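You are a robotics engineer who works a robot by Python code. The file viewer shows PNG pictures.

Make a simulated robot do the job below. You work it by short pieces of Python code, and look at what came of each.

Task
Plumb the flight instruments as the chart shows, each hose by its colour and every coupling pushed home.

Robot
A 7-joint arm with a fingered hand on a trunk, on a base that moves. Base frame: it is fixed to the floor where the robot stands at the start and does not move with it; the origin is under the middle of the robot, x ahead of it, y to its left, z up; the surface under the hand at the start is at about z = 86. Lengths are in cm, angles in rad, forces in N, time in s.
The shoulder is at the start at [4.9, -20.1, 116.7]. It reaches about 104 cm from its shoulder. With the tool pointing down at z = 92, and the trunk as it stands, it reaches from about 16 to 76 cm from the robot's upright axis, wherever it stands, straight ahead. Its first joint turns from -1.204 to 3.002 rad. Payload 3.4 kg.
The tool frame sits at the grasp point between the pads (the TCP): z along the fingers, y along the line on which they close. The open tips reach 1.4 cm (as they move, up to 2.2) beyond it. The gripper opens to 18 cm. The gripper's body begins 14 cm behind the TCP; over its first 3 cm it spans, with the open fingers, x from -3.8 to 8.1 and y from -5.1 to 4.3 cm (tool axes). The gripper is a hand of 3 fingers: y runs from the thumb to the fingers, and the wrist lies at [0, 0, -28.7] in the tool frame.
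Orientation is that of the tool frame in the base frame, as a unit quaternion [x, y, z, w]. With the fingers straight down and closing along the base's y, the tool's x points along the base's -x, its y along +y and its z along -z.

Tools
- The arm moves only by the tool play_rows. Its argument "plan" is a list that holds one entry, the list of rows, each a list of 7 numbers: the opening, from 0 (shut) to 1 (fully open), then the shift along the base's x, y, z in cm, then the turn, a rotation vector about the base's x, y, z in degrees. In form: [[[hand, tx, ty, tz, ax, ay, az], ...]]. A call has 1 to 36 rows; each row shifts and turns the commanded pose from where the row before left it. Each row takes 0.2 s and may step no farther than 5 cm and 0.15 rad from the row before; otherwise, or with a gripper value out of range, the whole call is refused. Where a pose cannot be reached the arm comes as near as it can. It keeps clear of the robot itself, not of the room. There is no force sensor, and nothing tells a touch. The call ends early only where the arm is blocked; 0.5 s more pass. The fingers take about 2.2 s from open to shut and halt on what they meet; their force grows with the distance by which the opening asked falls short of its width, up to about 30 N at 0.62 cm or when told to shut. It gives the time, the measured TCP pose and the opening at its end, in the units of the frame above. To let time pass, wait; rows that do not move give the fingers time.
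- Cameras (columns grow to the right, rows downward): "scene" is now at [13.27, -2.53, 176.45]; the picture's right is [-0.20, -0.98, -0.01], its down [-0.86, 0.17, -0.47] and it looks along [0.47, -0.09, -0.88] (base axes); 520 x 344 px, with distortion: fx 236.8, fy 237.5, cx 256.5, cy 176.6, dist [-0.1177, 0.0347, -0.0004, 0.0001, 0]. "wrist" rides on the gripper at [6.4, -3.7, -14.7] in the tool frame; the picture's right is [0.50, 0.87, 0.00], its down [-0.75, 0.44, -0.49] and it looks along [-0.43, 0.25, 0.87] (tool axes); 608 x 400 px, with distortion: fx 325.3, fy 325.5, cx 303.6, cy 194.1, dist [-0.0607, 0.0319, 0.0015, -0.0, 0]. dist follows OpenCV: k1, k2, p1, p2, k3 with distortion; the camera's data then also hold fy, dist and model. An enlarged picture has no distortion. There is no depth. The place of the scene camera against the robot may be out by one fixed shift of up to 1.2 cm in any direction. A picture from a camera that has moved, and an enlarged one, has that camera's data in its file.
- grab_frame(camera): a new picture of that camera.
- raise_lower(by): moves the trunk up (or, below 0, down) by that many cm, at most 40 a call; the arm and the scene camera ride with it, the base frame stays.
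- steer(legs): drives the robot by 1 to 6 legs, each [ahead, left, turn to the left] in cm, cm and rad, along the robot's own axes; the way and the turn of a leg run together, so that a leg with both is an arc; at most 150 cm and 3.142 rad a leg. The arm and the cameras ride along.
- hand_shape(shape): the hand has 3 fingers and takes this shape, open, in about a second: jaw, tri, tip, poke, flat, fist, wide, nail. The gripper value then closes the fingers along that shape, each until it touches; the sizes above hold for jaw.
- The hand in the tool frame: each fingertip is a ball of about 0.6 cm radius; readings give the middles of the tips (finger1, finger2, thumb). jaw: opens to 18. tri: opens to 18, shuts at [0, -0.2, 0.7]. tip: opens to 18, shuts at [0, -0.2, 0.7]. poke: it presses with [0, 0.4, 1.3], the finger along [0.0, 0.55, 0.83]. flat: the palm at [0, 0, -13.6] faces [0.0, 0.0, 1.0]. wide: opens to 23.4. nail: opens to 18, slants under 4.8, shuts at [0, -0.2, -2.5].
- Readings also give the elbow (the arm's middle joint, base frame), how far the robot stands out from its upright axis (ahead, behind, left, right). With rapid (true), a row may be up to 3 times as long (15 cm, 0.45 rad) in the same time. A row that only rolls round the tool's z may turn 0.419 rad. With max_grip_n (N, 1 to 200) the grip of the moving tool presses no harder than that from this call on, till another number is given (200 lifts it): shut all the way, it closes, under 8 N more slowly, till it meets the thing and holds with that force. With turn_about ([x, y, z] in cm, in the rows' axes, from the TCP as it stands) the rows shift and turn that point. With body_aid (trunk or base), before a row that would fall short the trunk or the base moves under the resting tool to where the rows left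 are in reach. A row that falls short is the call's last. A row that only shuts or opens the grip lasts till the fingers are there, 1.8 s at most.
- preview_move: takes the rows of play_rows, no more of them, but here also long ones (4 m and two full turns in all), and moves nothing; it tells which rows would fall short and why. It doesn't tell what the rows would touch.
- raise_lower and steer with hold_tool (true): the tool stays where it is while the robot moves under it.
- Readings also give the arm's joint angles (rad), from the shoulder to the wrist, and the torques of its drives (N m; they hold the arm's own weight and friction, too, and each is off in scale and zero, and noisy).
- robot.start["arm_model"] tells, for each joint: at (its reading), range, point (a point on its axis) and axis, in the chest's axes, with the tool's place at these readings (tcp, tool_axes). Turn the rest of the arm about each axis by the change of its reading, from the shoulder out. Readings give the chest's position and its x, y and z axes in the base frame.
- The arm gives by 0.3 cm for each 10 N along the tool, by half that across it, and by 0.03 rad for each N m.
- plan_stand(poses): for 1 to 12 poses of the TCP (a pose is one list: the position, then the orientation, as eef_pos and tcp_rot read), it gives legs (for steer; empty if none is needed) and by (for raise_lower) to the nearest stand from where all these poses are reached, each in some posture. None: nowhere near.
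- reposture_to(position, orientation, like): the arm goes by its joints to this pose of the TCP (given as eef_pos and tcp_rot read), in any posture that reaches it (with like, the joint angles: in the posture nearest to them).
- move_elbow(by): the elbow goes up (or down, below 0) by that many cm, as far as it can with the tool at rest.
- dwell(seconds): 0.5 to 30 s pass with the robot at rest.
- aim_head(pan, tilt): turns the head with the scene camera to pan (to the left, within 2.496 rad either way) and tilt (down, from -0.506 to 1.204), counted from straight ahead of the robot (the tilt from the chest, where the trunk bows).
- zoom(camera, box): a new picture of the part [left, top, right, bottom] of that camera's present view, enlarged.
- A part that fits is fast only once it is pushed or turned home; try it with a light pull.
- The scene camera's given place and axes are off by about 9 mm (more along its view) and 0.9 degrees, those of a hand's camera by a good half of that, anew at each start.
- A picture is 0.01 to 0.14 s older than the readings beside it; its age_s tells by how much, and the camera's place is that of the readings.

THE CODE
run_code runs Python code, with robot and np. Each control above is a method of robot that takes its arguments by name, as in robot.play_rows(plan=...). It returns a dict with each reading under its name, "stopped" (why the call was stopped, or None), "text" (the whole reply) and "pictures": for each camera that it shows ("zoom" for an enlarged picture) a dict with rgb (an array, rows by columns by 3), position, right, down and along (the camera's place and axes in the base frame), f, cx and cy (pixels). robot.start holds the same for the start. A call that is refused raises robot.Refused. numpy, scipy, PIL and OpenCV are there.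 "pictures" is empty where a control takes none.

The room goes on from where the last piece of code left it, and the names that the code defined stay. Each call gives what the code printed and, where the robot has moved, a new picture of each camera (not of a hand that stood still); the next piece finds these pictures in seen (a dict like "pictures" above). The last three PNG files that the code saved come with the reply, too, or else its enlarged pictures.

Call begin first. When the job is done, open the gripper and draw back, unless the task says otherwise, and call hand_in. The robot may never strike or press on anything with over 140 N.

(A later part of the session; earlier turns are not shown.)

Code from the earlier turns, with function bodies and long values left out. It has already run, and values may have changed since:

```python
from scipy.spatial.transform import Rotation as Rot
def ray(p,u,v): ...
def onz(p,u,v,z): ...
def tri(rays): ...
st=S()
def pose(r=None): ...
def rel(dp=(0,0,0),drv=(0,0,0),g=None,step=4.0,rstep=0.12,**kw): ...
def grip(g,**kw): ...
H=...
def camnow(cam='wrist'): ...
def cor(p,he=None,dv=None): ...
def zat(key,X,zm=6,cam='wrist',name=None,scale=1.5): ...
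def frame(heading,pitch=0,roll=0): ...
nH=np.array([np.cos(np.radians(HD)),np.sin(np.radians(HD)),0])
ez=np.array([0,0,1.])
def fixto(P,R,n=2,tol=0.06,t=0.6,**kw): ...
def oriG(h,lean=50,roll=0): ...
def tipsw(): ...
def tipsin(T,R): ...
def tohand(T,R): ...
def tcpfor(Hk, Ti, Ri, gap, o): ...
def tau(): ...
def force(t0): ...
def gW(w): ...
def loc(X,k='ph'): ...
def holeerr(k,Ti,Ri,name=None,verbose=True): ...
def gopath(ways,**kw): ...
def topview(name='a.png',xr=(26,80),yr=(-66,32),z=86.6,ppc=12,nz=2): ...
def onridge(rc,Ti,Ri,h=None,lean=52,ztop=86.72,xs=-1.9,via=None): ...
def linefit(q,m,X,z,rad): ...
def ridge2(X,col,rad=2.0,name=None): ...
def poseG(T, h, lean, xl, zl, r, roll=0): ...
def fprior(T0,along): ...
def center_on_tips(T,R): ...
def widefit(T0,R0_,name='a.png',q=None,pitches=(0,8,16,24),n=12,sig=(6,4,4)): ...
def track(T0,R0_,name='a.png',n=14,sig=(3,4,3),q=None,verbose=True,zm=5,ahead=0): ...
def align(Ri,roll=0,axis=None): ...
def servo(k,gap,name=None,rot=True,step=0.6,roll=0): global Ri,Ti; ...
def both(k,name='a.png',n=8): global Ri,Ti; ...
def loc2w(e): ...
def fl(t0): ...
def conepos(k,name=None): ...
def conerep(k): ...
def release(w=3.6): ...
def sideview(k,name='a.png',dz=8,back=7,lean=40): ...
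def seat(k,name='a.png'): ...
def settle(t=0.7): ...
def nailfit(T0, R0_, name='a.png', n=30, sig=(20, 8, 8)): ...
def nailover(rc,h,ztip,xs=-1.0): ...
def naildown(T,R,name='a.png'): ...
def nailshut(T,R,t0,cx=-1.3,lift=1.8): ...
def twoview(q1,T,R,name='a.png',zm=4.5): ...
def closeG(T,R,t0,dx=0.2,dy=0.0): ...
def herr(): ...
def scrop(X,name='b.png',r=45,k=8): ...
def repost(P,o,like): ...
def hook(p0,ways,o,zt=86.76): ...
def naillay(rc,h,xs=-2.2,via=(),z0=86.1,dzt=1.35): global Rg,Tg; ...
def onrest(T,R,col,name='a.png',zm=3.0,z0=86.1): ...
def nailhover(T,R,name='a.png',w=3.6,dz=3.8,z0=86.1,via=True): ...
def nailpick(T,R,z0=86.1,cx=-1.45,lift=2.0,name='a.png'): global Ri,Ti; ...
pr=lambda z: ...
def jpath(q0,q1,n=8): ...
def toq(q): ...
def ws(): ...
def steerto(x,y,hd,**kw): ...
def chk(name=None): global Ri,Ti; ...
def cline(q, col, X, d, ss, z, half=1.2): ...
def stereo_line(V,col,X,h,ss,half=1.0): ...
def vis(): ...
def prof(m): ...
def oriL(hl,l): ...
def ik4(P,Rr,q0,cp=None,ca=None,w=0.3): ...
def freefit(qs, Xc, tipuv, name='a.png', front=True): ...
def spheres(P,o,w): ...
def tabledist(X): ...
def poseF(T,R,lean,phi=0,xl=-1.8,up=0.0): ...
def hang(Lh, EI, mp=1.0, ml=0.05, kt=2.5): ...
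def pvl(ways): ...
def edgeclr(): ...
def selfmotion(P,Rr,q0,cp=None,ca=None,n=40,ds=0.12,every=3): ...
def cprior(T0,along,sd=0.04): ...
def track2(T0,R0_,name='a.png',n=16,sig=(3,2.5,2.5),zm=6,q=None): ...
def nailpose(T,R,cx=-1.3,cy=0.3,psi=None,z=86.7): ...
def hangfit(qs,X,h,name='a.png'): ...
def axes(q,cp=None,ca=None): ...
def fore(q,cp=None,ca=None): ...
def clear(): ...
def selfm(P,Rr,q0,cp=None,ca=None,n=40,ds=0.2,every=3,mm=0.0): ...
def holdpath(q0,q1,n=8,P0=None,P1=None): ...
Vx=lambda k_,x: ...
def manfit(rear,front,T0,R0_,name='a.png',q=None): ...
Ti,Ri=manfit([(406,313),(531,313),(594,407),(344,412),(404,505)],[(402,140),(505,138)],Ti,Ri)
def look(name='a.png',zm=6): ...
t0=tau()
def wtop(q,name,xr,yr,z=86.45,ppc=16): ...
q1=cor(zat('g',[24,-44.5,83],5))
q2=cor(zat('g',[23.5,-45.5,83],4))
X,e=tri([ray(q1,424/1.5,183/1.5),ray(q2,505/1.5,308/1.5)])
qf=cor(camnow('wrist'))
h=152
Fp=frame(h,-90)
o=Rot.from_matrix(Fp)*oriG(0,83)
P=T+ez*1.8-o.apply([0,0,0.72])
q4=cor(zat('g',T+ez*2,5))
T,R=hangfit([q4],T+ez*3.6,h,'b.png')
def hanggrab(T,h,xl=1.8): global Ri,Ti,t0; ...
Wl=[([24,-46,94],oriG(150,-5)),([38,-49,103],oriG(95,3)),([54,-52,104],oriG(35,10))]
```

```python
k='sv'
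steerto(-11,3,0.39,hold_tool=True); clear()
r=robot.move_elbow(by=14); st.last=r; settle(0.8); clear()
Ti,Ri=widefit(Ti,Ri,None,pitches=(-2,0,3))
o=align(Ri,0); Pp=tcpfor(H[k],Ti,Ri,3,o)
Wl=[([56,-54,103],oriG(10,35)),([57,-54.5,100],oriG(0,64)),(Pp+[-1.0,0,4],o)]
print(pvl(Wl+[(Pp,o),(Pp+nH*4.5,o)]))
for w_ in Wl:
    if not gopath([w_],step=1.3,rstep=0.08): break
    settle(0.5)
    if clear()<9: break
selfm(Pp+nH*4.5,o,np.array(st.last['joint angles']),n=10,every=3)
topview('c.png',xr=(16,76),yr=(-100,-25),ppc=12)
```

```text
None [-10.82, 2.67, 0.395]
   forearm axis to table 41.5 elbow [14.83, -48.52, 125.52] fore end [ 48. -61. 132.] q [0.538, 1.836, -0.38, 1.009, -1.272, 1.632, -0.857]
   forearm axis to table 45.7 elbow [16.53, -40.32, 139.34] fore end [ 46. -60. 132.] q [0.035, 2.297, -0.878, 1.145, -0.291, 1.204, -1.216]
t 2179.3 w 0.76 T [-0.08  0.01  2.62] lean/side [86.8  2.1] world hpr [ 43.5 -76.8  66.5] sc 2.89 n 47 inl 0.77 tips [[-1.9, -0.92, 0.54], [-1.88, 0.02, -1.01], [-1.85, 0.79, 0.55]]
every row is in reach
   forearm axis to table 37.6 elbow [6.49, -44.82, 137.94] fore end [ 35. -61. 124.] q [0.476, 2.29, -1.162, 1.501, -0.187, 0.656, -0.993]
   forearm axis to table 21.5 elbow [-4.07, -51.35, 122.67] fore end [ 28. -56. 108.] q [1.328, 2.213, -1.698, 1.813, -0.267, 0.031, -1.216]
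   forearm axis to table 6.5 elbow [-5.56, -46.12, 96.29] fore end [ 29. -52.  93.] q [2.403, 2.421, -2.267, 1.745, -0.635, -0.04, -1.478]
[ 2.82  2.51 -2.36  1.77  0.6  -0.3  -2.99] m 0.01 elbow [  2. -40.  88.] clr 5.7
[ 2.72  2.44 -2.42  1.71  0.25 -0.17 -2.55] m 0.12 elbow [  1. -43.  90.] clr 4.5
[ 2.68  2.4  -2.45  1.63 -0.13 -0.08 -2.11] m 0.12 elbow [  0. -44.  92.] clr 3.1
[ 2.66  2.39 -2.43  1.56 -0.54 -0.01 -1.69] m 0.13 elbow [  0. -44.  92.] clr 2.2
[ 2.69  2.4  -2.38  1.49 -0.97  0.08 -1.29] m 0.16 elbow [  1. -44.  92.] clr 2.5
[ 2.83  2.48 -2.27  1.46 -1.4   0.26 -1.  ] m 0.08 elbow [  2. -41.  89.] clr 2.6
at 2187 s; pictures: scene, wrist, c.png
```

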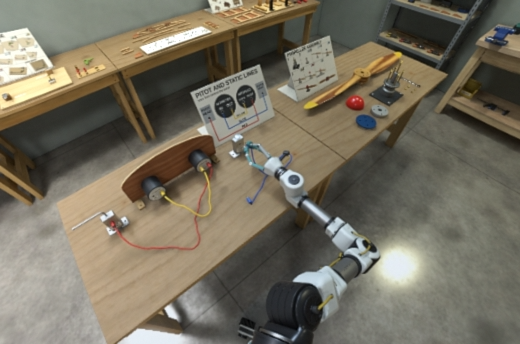

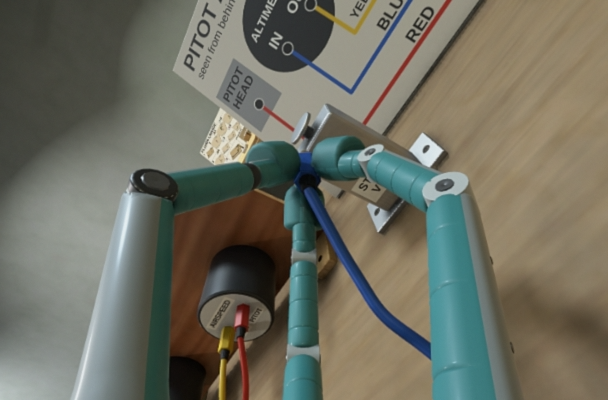

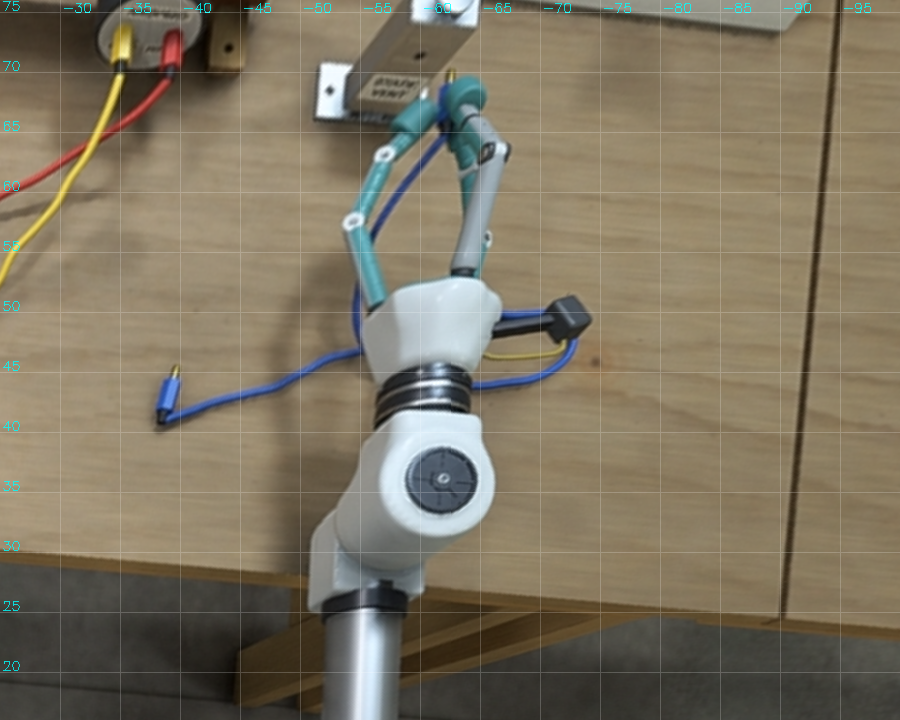

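```python
gopath([([57,-54.5,101],oriG(0,66))],step=1.3,rstep=0.08); settle(0.5); clear()
selfm(*pose(),np.array(st.last['joint angles']),n=14,every=3)
r=robot.move_elbow(by=20); st.last=r; settle(0.8); clear()
```

```text
forearm axis to table 21.6 elbow [-4.65, -51.18, 121.17] fore end [ 28. -56. 108.] q [1.382, 2.224, -1.714, 1.81, -0.293, 0.042, -1.211]
[ 2.25  2.29 -1.87  2.02  1.1  -0.72 -2.94] m 0.06 elbow [ -4. -49. 102.] clr 23.8
[ 1.82  2.24 -1.78  2.01  1.04 -0.42 -2.7 ] m 0.30 elbow [ -6. -51. 112.] clr 24.0
[ 1.53  2.23 -1.73  1.98  0.78 -0.2  -2.33] m 0.34 elbow [ -5. -52. 118.] clr 22.3
[ 1.41  2.22 -1.73  1.92  0.4  -0.08 -1.91] m 0.34 elbow [ -5. -52. 121.] clr 21.0
[ 1.39  2.21 -1.73  1.84 -0.01  0.   -1.49] m 0.35 elbow [ -4. -52. 121.] clr 20.6
[ 1.42  2.21 -1.73  1.76 -0.43  0.08 -1.08] m 0.36 elbow [ -4. -52. 120.] clr 21.3
[ 1.53  2.21 -1.72  1.69 -0.86  0.19 -0.7 ] m 0.36 elbow [ -5. -52. 118.] clr 22.8
[ 1.79  2.21 -1.74  1.65 -1.26  0.39 -0.42] m 0.35 elbow [ -5. -52. 113.] clr 24.2
[ 2.2   2.26 -1.79  1.64 -1.57  0.67 -0.34] m 0.31 elbow [ -4. -50. 104.] clr 23.5
[ 2.63  2.33 -1.82  1.65 -1.81  0.98 -0.39] m 0.23 elbow [  1. -46.  95.] clr 20.0
   forearm axis to table 21.5 elbow [-4.65, -51.18, 121.17] fore end [ 28. -56. 108.] q [1.382, 2.224, -1.714, 1.812, -0.293, 0.042, -1.211]
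at 2191 s; pictures: scene, wrist
```

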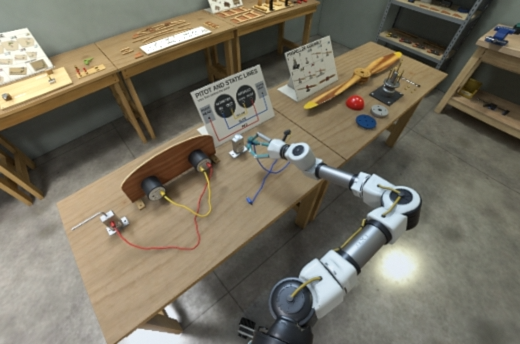

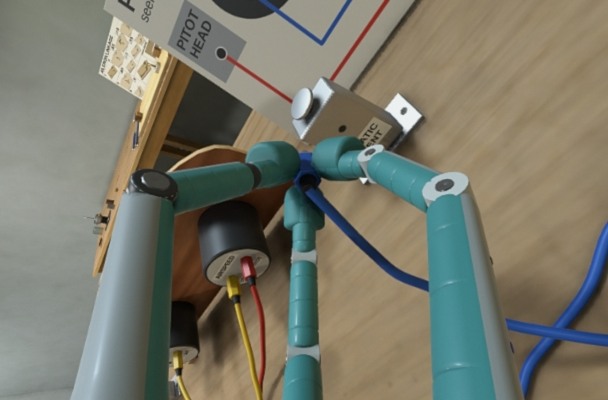

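```python
gopath([([57,-54,103],oriG(5,25))],step=1.3,rstep=0.08); settle(0.5); clear()
r=robot.raise_lower(by=11,hold_tool=True); st.last=r; settle(0.8); clear()
r=robot.move_elbow(by=25); st.last=r; settle(0.8); clear()
Wl=[([57,-54,102],oriG(3,45)),([57,-54.5,100],oriG(0,65)),(Pp+[-1.0,0,5],oriG(-3,78))]
for w_ in Wl:
    if not gopath([w_],step=1.3,rstep=0.08): break
    settle(0.5)
    if clear()<12: break
print(st.last['grip_width'])
```

```text
forearm axis to table 41.2 elbow [12.86, -40.44, 140.9] fore end [ 40. -59. 127.] q [0.164, 2.349, -1.04, 1.396, -0.112, 0.77, -0.857]
   forearm axis to table 41.5 elbow [14.09, -44.09, 146.76] fore end [ 40. -59. 128.] q [-0.009, 2.185, -0.99, 1.412, -0.14, 0.579, -0.862]
   forearm axis to table 40.8 elbow [18.83, -38.17, 150.16] fore end [ 39. -57. 127.] q [-0.278, 2.346, -1.044, 1.541, 0.513, 0.543, -1.33]
   forearm axis to table 32.0 elbow [5.69, -49.12, 142.43] fore end [ 31. -54. 118.] q [0.51, 2.112, -1.335, 1.782, 0.483, 0.075, -1.677]
   forearm axis to table 20.7 elbow [-4.67, -52.18, 121.02] fore end [ 28. -52. 107.] q [1.813, 2.152, -2.189, 1.794, 0.134, -0.119, -1.892]
   forearm axis to table 13.2 elbow [-5.58, -47.61, 107.66] fore end [ 29. -50.  99.] q [2.358, 2.354, -2.447, 1.688, -0.082, -0.068, -2.03]
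0.73
at 2206 s; pictures: scene, wrist
```

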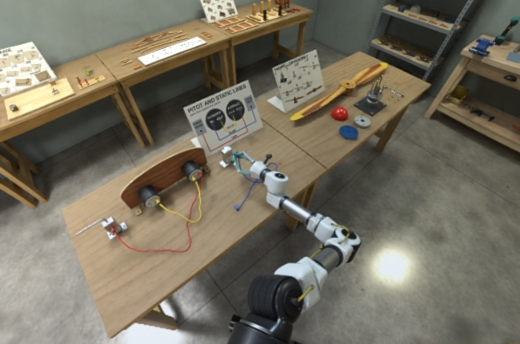

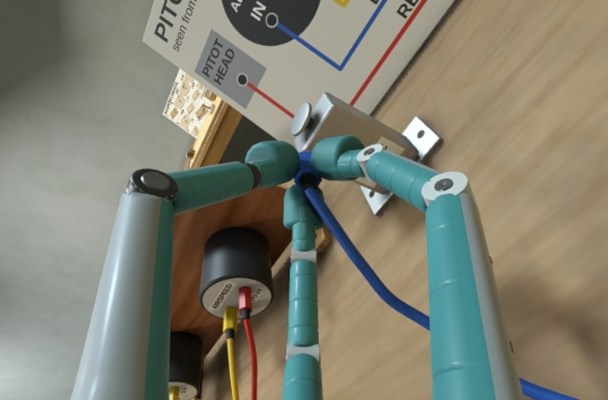

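```python
q0=np.array(st.last['joint angles']); cp0=np.array(st.last['chest position'])
for ro in (0,30,50):
  for dz in (0,-11):
    o_=align(Ri,ro); print('roll',ro,'dz',dz); selfm(tcpfor(H[k],Ti,Ri,-1.4,o_),o_,q0+[0,0,0,0,0.3,0,0],cp0+[0,0,dz],n=14,every=3,mm=0.05)
```

```text
roll 0 dz 0
roll 0 dz -11
[ 2.71  2.42 -2.47  1.67  0.22 -0.18 -2.53] m 0.09 elbow [  0. -43.  90.] clr 4.3
[ 2.66  2.38 -2.5   1.59 -0.17 -0.1  -2.09] m 0.07 elbow [  0. -44.  91.] clr 3.1
[ 2.64  2.36 -2.49  1.52 -0.57 -0.03 -1.66] m 0.08 elbow [  0. -45.  92.] clr 2.2
[ 2.66  2.37 -2.43  1.46 -1.    0.06 -1.26] m 0.13 elbow [  0. -45.  92.] clr 2.5
[ 2.78  2.45 -2.32  1.43 -1.43  0.23 -0.97] m 0.12 elbow [  2. -42.  89.] clr 2.8
roll 30 dz 0
roll 30 dz -11
[ 2.71  2.42 -2.44  1.7   0.49 -0.21 -2.27] m 0.13 elbow [  0. -43.  90.] clr 5.9
[ 2.64  2.37 -2.48  1.63  0.12 -0.11 -1.83] m 0.08 elbow [ -0. -45.  92.] clr 4.3
[ 2.62  2.34 -2.49  1.55 -0.29 -0.03 -1.4 ] m 0.08 elbow [  0. -46.  93.] clr 2.9
[ 2.63  2.35 -2.46  1.48 -0.71  0.05 -0.99] m 0.11 elbow [  0. -45.  93.] clr 2.5
[ 2.71  2.39 -2.38  1.42 -1.15  0.18 -0.63] m 0.18 elbow [  1. -44.  91.] clr 3.0
roll 50 dz 0
roll 50 dz -11
[ 2.71  2.42 -2.41  1.71  0.66 -0.23 -2.09] m 0.15 elbow [  0. -43.  90.] clr 6.7
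[ 2.63  2.36 -2.47  1.65  0.3  -0.11 -1.65] m 0.10 elbow [ -0. -45.  92.] clr 5.0
[ 2.61  2.34 -2.49  1.57 -0.1  -0.02 -1.23] m 0.08 elbow [ -0. -46.  93.] clr 3.3
[ 2.62  2.34 -2.47  1.49 -0.52  0.06 -0.82] m 0.10 elbow [  0. -46.  93.] clr 2.4
[ 2.69  2.38 -2.4   1.42 -0.96  0.17 -0.45] m 0.16 elbow [  1. -44.  92.] clr 2.6
[ 2.86  2.48 -2.27  1.39 -1.39  0.37 -0.21] m 0.08 elbow [  3. -41.  88.] clr 2.3
at 2206 s; pictures: none, as the robot has not moved
```

```python
gopath([([55,-54,102],oriG(-3,78))],step=1.3); settle(0.5)
r=robot.raise_lower(by=-11,hold_tool=True); st.last=r; settle(0.8); clear()
qg=np.array([1.19,1.84,-1.89,1.5,-1.27,-0.71,-0.9])
print('now'); selfm(*pose(),qg,n=12,every=3)
o=align(Ri,0); print('final'); selfm(tcpfor(H[k],Ti,Ri,-1.4,o),o,qg,n=12,every=3)
```

```text
forearm axis to table 16.1 elbow [-9.49, -49.67, 108.87] fore end [ 25. -50. 102.] q [1.92, 2.354, -2.004, 1.986, 0.04, -0.138, -1.855]
now
[-0.6   2.46 -1.36  1.8  -0.89 -1.48  0.76] m 0.11 elbow [ 29. -31. 137.] clr 26.2
[-0.18  2.35 -1.36  1.77 -1.11 -1.19  0.56] m 0.21 elbow [ 20. -38. 140.] clr 25.2
[ 0.27  2.28 -1.42  1.76 -1.29 -0.89  0.42] m 0.29 elbow [ 10. -44. 138.] clr 24.3
[ 0.74  2.24 -1.53  1.75 -1.47 -0.59  0.33] m 0.33 elbow [  2. -48. 133.] clr 23.8
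[ 1.18  2.24 -1.63  1.75 -1.7  -0.3   0.34] m 0.33 elbow [ -4. -51. 126.] clr 23.9
[ 1.43  2.26 -1.63  1.78 -2.09 -0.09  0.61] m 0.31 elbow [ -6. -51. 121.] clr 25.4
[ 1.47  2.27 -1.59  1.83 -2.51  0.    1.02] m 0.30 elbow [ -7. -51. 120.] clr 27.2
final
[ 2.34  2.19 -2.19  1.55 -2.61  0.01  0.67] m 0.26 elbow [  0. -50. 102.] clr 12.9
[ 2.31  2.17 -2.24  1.49 -2.18 -0.08  0.27] m 0.33 elbow [  1. -50. 103.] clr 10.6
[ 2.14  2.08 -2.29  1.46 -1.75 -0.26 -0.02] m 0.28 elbow [  2. -51. 106.] clr 8.7
[ 1.73  1.94 -2.19  1.46 -1.47 -0.5  -0.04] m 0.38 elbow [  5. -52. 113.] clr 8.5
[ 1.26  1.86 -1.93  1.46 -1.33 -0.68  0.01] m 0.63 elbow [  8. -52. 118.] clr 8.9
[ 0.78  1.84 -1.62  1.47 -1.22 -0.81  0.07] m 0.72 elbow [ 12. -50. 121.] clr 9.3
[ 0.29  1.87 -1.31  1.48 -1.12 -0.94  0.14] m 0.70 elbow [ 15. -49. 124.] clr 9.8
[-0.18  1.95 -1.06  1.49 -0.98 -1.09  0.25] m 0.62 elbow [ 20. -46. 127.] clr 10.5
[-0.63  2.11 -0.94  1.51 -0.78 -1.29  0.43] m 0.45 elbow [ 27. -40. 128.] clr 11.6
at 2212 s; pictures: scene, wrist
```

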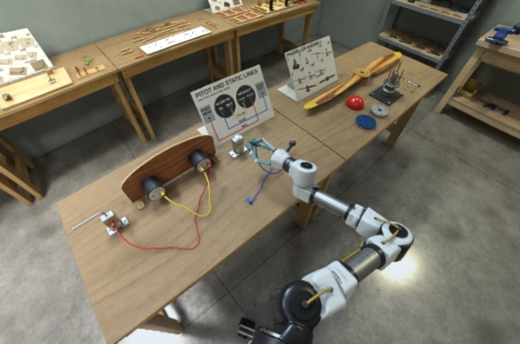

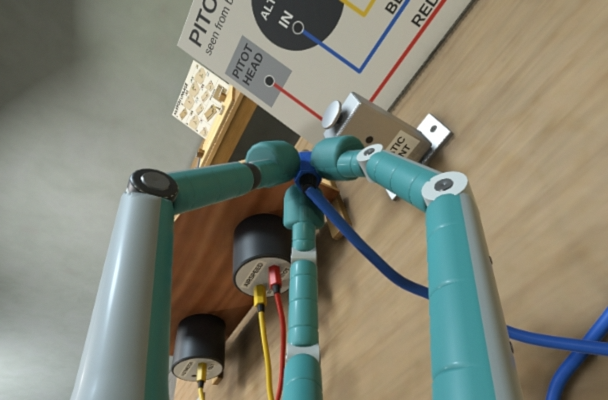

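```python
q0=np.array(st.last['joint angles']); qt=np.array([1.18,2.24,-1.63,1.75,-1.7,-0.3,0.34])
jpath(q0,qt,4)
QP=holdpath(q0,qt,6)
```

```text
[ 1.92  2.35 -2.    1.99  0.04 -0.14 -1.86] tcp [ 55. -53. 103.] z [ 1.  -0.  -0.2] elbow [-10. -50. 108.] wrist [ 27. -52. 108.]
   [ 1.74  2.33 -1.91  1.93 -0.4  -0.18 -1.31] tcp [ 54. -56. 104.] z [ 1.  -0.2 -0.2] elbow [ -9. -51. 113.] wrist [ 27. -51. 110.]
   [ 1.55  2.3  -1.82  1.87 -0.83 -0.22 -0.76] tcp [ 54. -56. 105.] z [ 1.  -0.2 -0.2] elbow [ -8. -51. 118.] wrist [ 27. -51. 110.]
   [ 1.36  2.27 -1.72  1.81 -1.26 -0.26 -0.21] tcp [ 55. -56. 104.] z [ 1.  -0.2 -0.2] elbow [ -6. -51. 122.] wrist [ 27. -51. 109.]
   [ 1.18  2.24 -1.63  1.75 -1.7  -0.3   0.34] tcp [ 55. -54. 102.] z [ 1.  -0.1 -0.2] elbow [ -4. -51. 126.] wrist [ 27. -53. 108.]
[ 1.79  2.32 -1.96  1.96 -0.25 -0.16 -1.49] [ 54.7 -53.5 102.4] z [ 0.97 -0.09 -0.23] thumb [ 0.23 -0.01  0.97] elbow [ -9. -51. 112.] clr 16.7
[ 1.66  2.29 -1.9   1.92 -0.54 -0.18 -1.12] [ 54.8 -53.7 102.3] z [ 0.96 -0.13 -0.24] thumb [ 0.24 -0.01  0.97] elbow [ -8. -51. 115.] clr 17.6
[ 1.54  2.27 -1.84  1.88 -0.83 -0.2  -0.76] [ 54.8 -53.8 102.2] z [ 0.96 -0.14 -0.23] thumb [ 0.24 -0.    0.97] elbow [ -7. -51. 118.] clr 18.7
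[ 1.41  2.26 -1.78  1.84 -1.12 -0.23 -0.39] [ 54.8 -54.  102.1] z [ 0.97 -0.14 -0.22] thumb [ 0.22 -0.    0.98] elbow [ -6. -51. 121.] clr 20.0
[ 1.29  2.25 -1.71  1.8  -1.41 -0.27 -0.03] [ 54.9 -54.1 102. ] z [ 0.97 -0.11 -0.2 ] thumb [ 0.2  -0.01  0.98] elbow [ -5. -51. 123.] clr 21.7
[ 1.18  2.24 -1.63  1.75 -1.7  -0.3   0.34] [ 54.9 -54.3 101.9] z [ 0.98 -0.06 -0.2 ] thumb [ 0.2  -0.02  0.98] elbow [ -4. -51. 126.] clr 23.8
at 2212 s; pictures: none, as the robot has not moved
```

```python
for i in (1,3,5): toq(QP[i]); clear()
print(pose()[0]); print(pvl([(Pp+[-1,0,4],o),(Pp,o),(Pp+nH*4.5,o)]))
```

```text
[ 55. -54. 102.] [1.651, 2.306, -1.894, 1.941, -0.56, -0.183, -1.107] None w 0.73
   forearm axis to table 18.0 elbow [-8.56, -50.74, 115.54] fore end [ 25. -53. 104.] q [1.651, 2.306, -1.894, 1.941, -0.56, -0.183, -1.107]
[ 55. -54. 102.] [1.381, 2.271, -1.759, 1.868, -1.107, -0.248, -0.396] None w 0.73
   forearm axis to table 20.6 elbow [-6.28, -51.06, 121.83] fore end [ 25. -56. 107.] q [1.381, 2.271, -1.759, 1.868, -1.107, -0.248, -0.396]
[ 55. -54. 102.] [1.134, 2.257, -1.611, 1.775, -1.655, -0.323, 0.316] None w 0.76
   forearm axis to table 24.1 elbow [-3.73, -49.73, 127.09] fore end [ 27. -58. 110.] q [1.134, 2.257, -1.611, 1.775, -1.655, -0.323, 0.316]
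[ 54.95 -54.36 101.76]
every row is in reach
at 2221 s; pictures: scene, wrist
```

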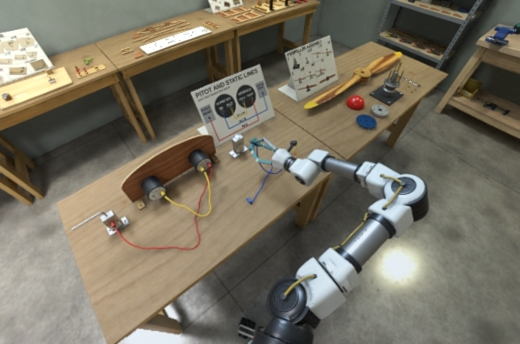

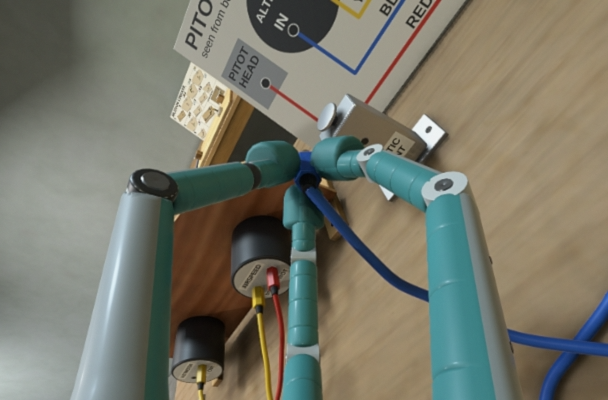

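```python
Ti,Ri=widefit(Ti,Ri,None,pitches=(-2,0,3)); o=align(Ri,0); Pp=tcpfor(H[k],Ti,Ri,3,o)
gopath([(Pp+[-1,0,4],o)],step=1.0,rstep=0.06); settle(0.5)
if clear()>10:
    gopath([(Pp+[0,0,1.5],o)],step=0.8); settle(0.5)
    if clear()>8.3:
        fixto(Pp,o,1,step=0.6); clear()
        Ti,Ri=track(Ti,Ri,'a.png'); e,Hm=holeerr(k,Ti,Ri,'b.png')
```

```text
t 2221.0 w 0.76 T [0.11 0.11 2.47] lean/side [87.8  1.1] world hpr [-2.1 -9.9 58.4] sc 2.84 n 52 inl 0.81 tips [[-1.85, -0.69, 0.45], [-1.81, 0.31, -1.06], [-1.71, 0.93, 0.46]]
   forearm axis to table 12.6 elbow [0.49, -51.69, 119.75] fore end [ 29. -57.  99.] q [1.36, 2.075, -1.923, 1.674, -1.393, -0.607, -0.065]
   forearm axis to table 9.9 elbow [3.32, -52.07, 118.72] fore end [ 30. -58.  96.] q [1.367, 2.005, -1.99, 1.607, -1.393, -0.672, -0.035]
   forearm axis to table 8.8 elbow [3.64, -52.19, 118.23] fore end [ 30. -58.  95.] q [1.361, 1.986, -2.019, 1.588, -1.398, -0.703, -0.017]
t 2228.5 w 0.79 T [-0.1   0.03  2.4 ] lean/side [87.8  1.3] world hpr [-4.8  0.  57.1] sc 2.87 n 50 inl 0.78 tips [[-1.67, -0.85, 0.54], [-1.74, 0.14, -0.93], [-1.65, 0.74, 0.6]]
   hole found True off [ 0.   -0.02 -0.08]  hole-tip (gap,left,up) [ 3.12 -0.03 -0.27]
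at 2228 s; pictures: scene, wrist, a.png, b.png
```

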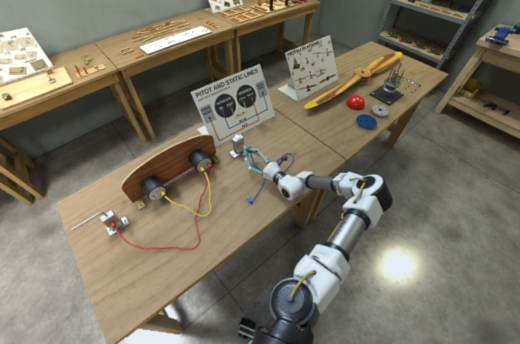

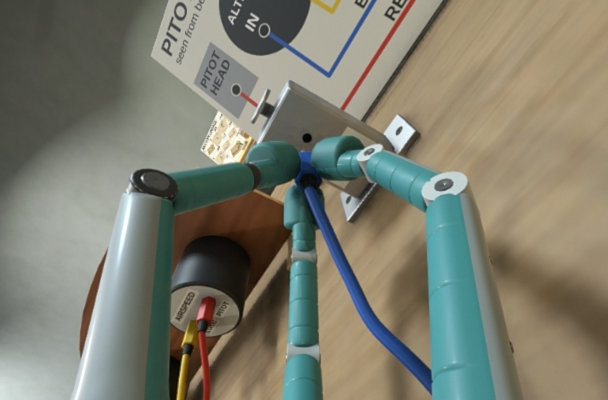

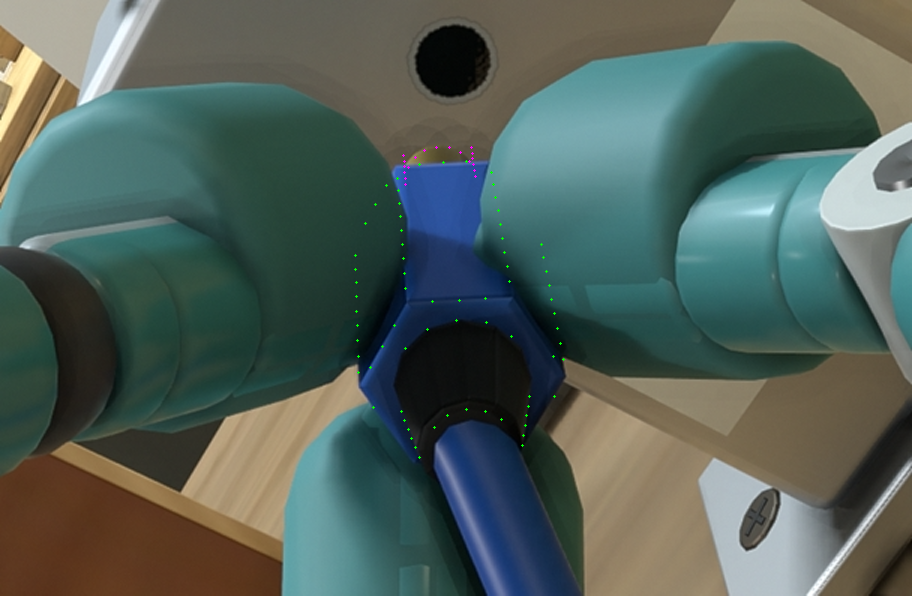

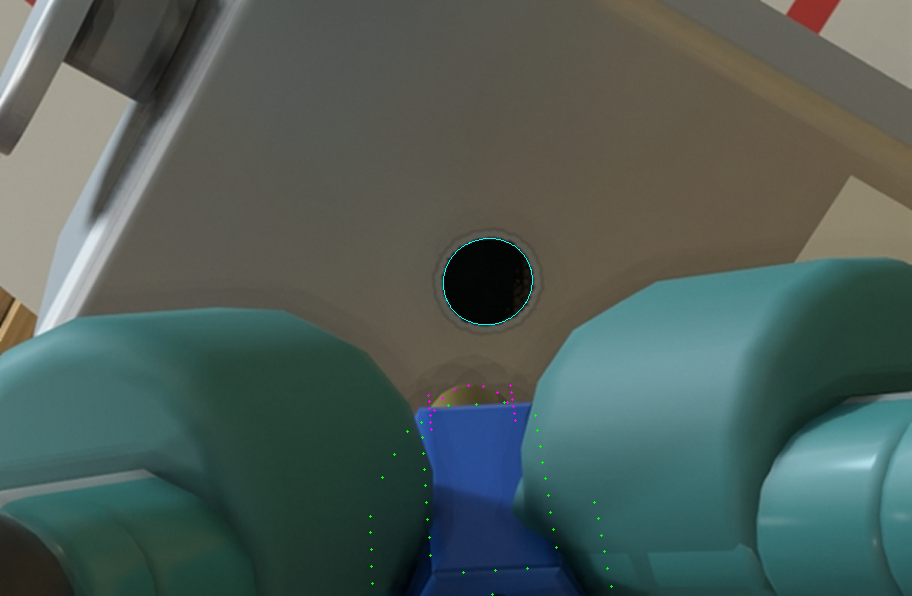

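```python
st.Hm=Hm; rel(loc2w([e[0]-0.9,e[1],e[2]]),step=0.35); settle(0.7); t0=tau(); look('a.png'); scrop(H[k]-nH*2); clear()
```

```text
hole [467. 146.] [ 0.   -0.3  -0.04]
herr [ 1.06 -0.2   0.13] tcp [-4.87  0.12 -0.09]
   forearm axis to table 8.7 elbow [5.21, -51.83, 117.68] fore end [ 32. -58.  95.] q [1.398, 1.936, -2.035, 1.529, -1.396, -0.681, -0.009]
at 2231 s; pictures: scene, wrist, a.png, b.png
```

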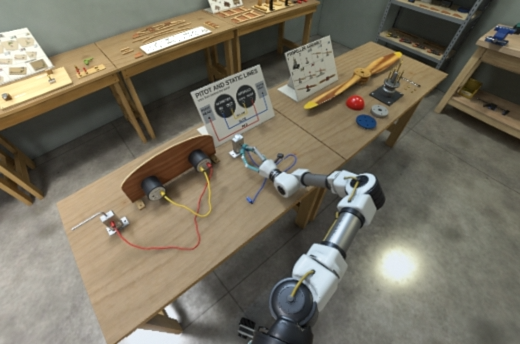

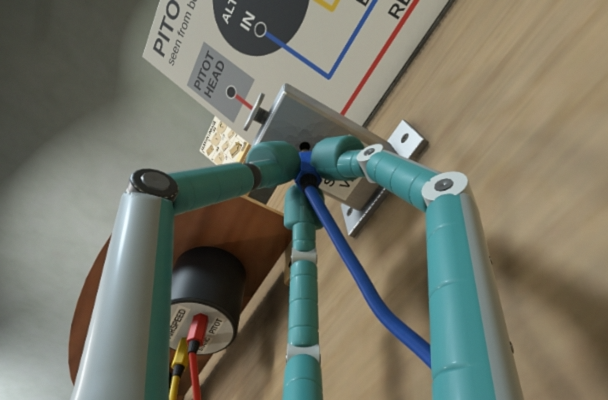

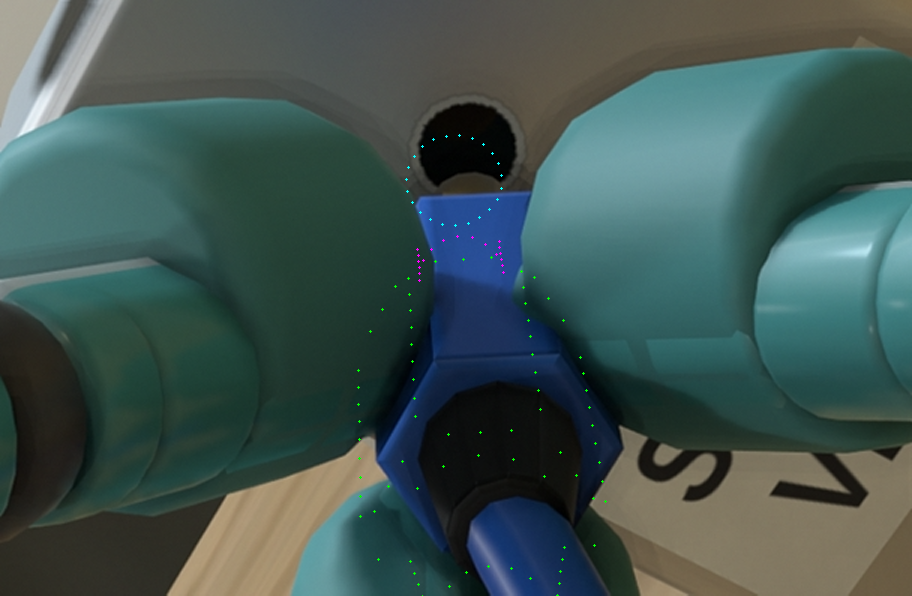

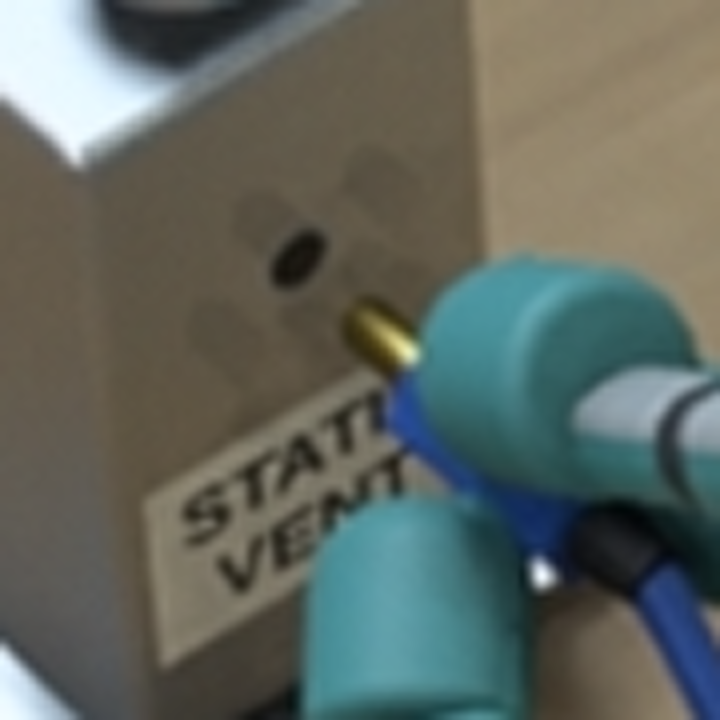

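```python
rel(loc2w([0.9,-0.03,-0.03]),step=0.15); settle(0.5); print('F',fl(t0),loc(pose()[0],k)); look('a.png')
for i in range(3):
    rel(loc2w([0.35,0,0]),step=0.15); settle(0.5); F=fl(t0); print('F',F,'tcp',loc(pose()[0],k))
    if F[0]<-3.5: break
look('c.png'); scrop(H[k]-nH*2)
```

```text
F [-1.77 -0.17  0.2 ] [-3.78  0.18 -0.05]
herr [-0.02 -0.26  0.09] tcp [-3.78  0.18 -0.05]
F [-2.75  0.15 -0.19] tcp [-3.48 -0.05  0.07]
F [-6.78  0.04 -0.06] tcp [-3.27 -0.02  0.04]
herr [-0.53 -0.05 -0.  ] tcp [-3.27 -0.02  0.04]
at 2236 s; pictures: scene, wrist, a.png, c.png, b.png
```

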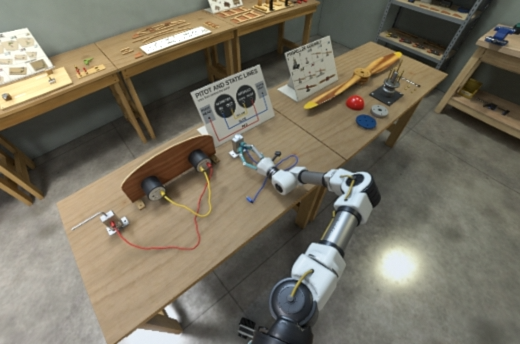

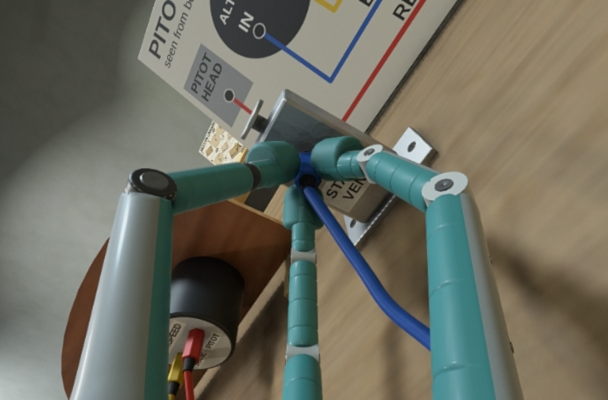

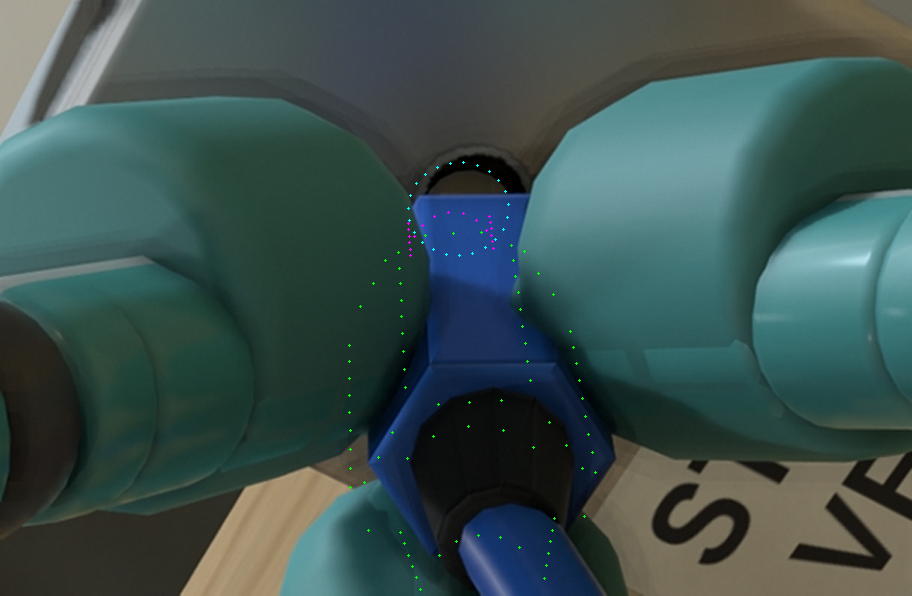

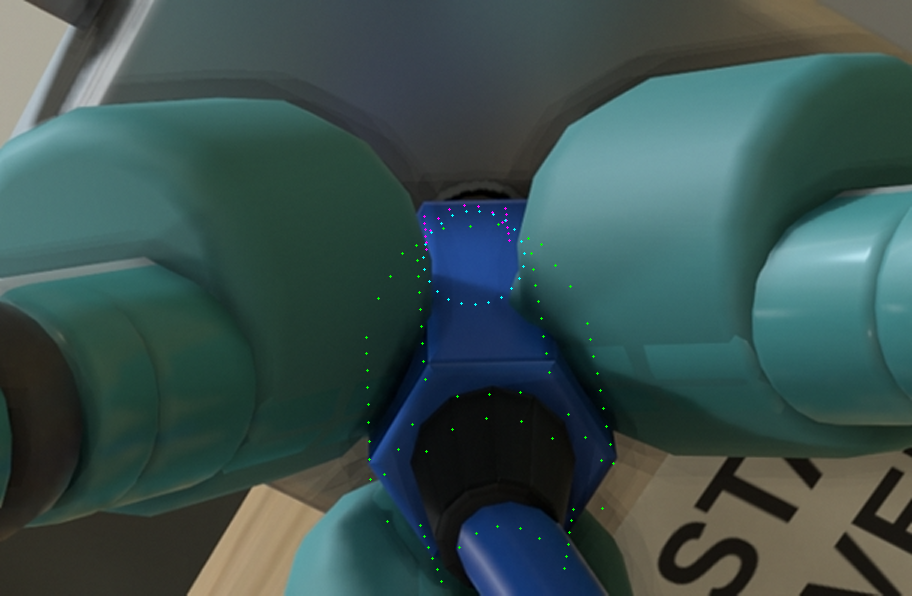

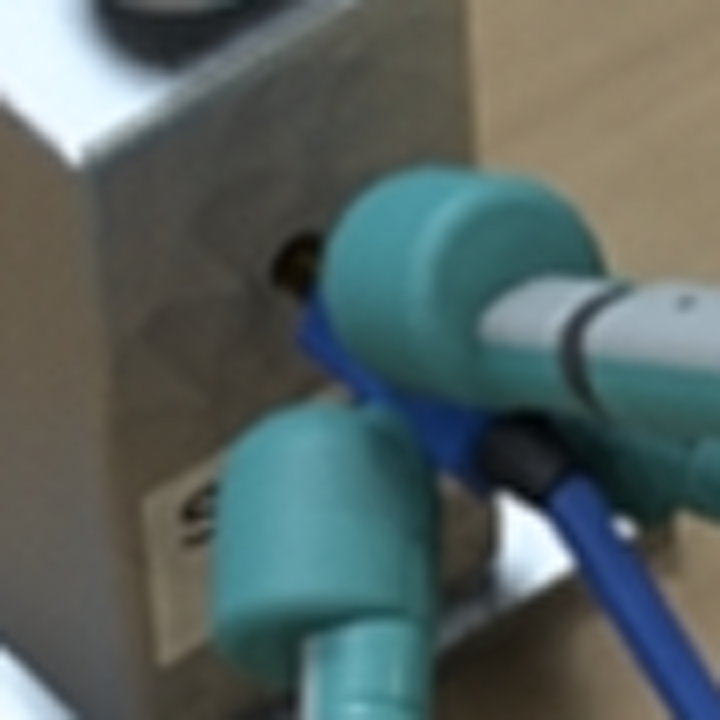

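```python
def pushhome():
    grip(0.0,max_grip_n=12)
    for i in range(10):
        if i==2: grip(0.0,max_grip_n=16)
        rel(loc2w([0.25,0,0]),step=0.13); settle(0.5); F=fl(t0); print('F',F,'tcp',loc(pose()[0],k),'w',st.last['grip_width'])
        if F[0]<-21.5: break
    look('c.png'); scrop(H[k]-nH*2); clear()
pushhome()
```

```text
F [-5.98 -0.05  0.14] tcp [-2.99 -0.05 -0.02] w 0.86
F [-7.61 -0.11 -0.04] tcp [-2.76 -0.01  0.08] w 0.85
F [-10.77   0.04   0.48] tcp [-2.79  0.   -0.03] w 0.84
F [-13.37   1.43  -0.24] tcp [-2.65 -0.21  0.04] w 0.88
F [-12.49   0.71   0.15] tcp [-2.24 -0.04 -0.  ] w 0.88
F [-14.71   1.57   0.5 ] tcp [-2.19 -0.1  -0.02] w 0.88
F [-16.31   1.78   0.74] tcp [-2.17 -0.08 -0.03] w 0.89
F [-22.01   2.26   0.83] tcp [-2.06 -0.   -0.  ] w 0.89
herr [-1.75 -0.08  0.04] tcp [-2.06 -0.   -0.  ]
   forearm axis to table 8.8 elbow [7.97, -51.65, 117.05] fore end [ 35. -58.  95.] q [1.391, 1.866, -2.018, 1.44, -1.393, -0.66, 0.03]
at 2250 s; pictures: scene, wrist, c.png, b.png
```

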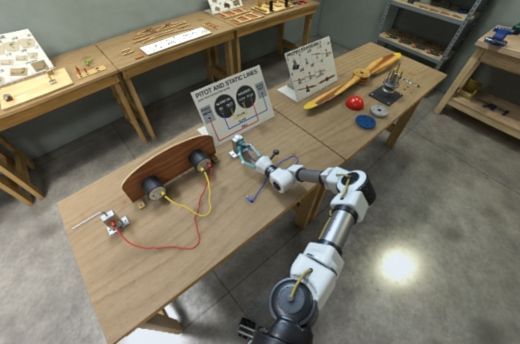

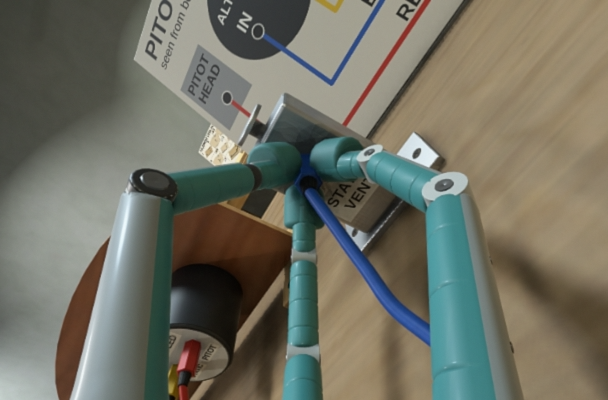

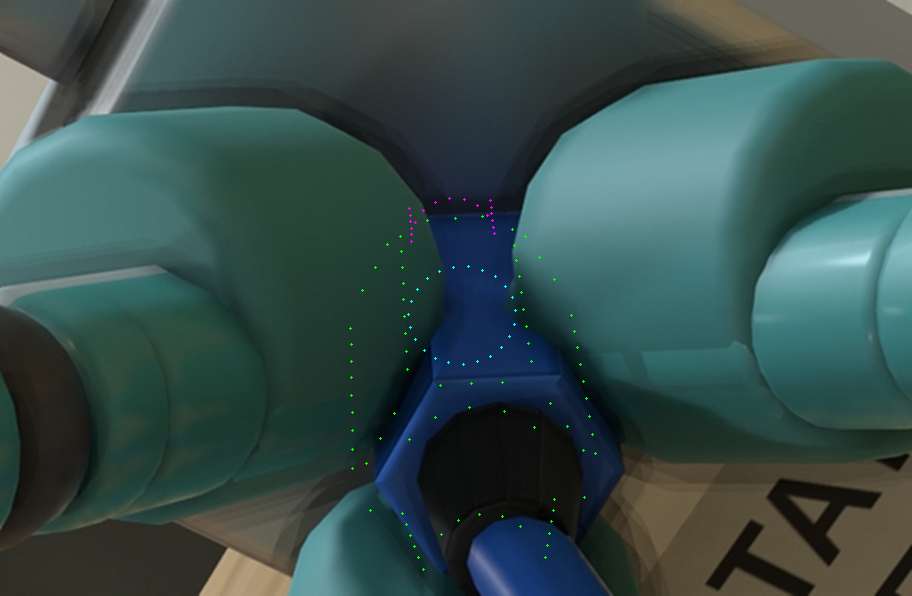

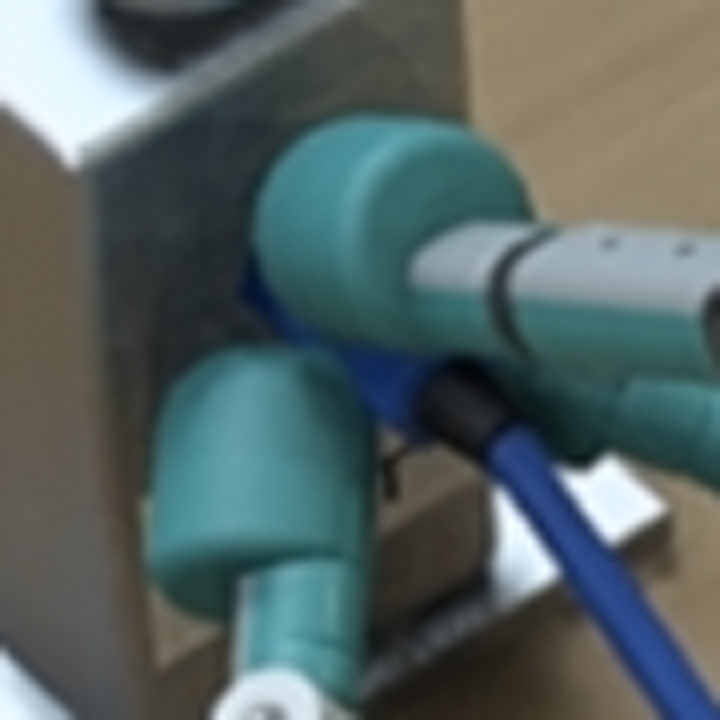

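```python
def pulltest():
    for i in range(9):
        rel(loc2w([-0.27,0,0]),step=0.15); settle(0.5); print('F',fl(t0),'tcp',loc(pose()[0],k))
        if fl(t0)[0]>3.5: break
    scrop(H[k]-nH*2,'c.png'); rel(loc2w([0.5,0,0]),step=0.12); settle(0.5); print(fl(t0))
pulltest()
grip(gW(3.4)); settle(0.5); rel(loc2w([-3.0,0,0.3]),step=0.6); rel(loc2w([-1.5,0,6]),step=1.0); settle(0.5); clear()
gopath([([52,-48,112],oriG(10,55))],step=2.0,rstep=0.08); settle(0.5); clear()
scrop(H[k]-nH*2,'b.png')
gopath([([50,-22,114],oriG(25,45))],step=2.5,rstep=0.1); settle(0.5); clear()
topview('a.png',xr=(16,76),yr=(-100,-25),ppc=12)
```

```text
F [-18.29   2.72  -0.21] tcp [-2.07 -0.01  0.02]
F [-12.12   0.86  -0.48] tcp [-2.3   0.11  0.1 ]
F [-8.53  0.05 -0.69] tcp [-2.32  0.12  0.1 ]
F [-4.42  0.67 -0.64] tcp [-2.35  0.12  0.1 ]
F [ 1.32 -0.67 -0.13] tcp [-2.2   0.03  0.05]
F [ 7.41 -0.94 -0.33] tcp [-2.37  0.12  0.12]
[-3.48  0.08 -0.13]
   forearm axis to table 14.7 elbow [0.29, -52.25, 119.66] fore end [ 30. -58. 101.] q [1.384, 2.075, -1.88, 1.653, -1.415, -0.539, -0.038]
would fall short: row 9 (row 9: joint 2, 5 at its end (1 is at the shoulder); short by 1.1 cm and 0.035 rad; another posture of the arm reaches the last pose; with body_aid the robot looks for a place from which the rows are in reach)
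   forearm axis to table 14.7 elbow [0.29, -52.25, 119.66] fore end [ 30. -58. 101.] q [1.382, 2.075, -1.88, 1.653, -1.415, -0.539, -0.038]
   forearm axis to table 48.7 elbow [0.79, -48.52, 132.19] fore end [ 34. -36. 135.] q [0.934, 2.201, -0.651, 2.054, -1.105, 0.833, 0.023]
at 2269 s; pictures: scene, wrist, c.png, b.png, a.png
```

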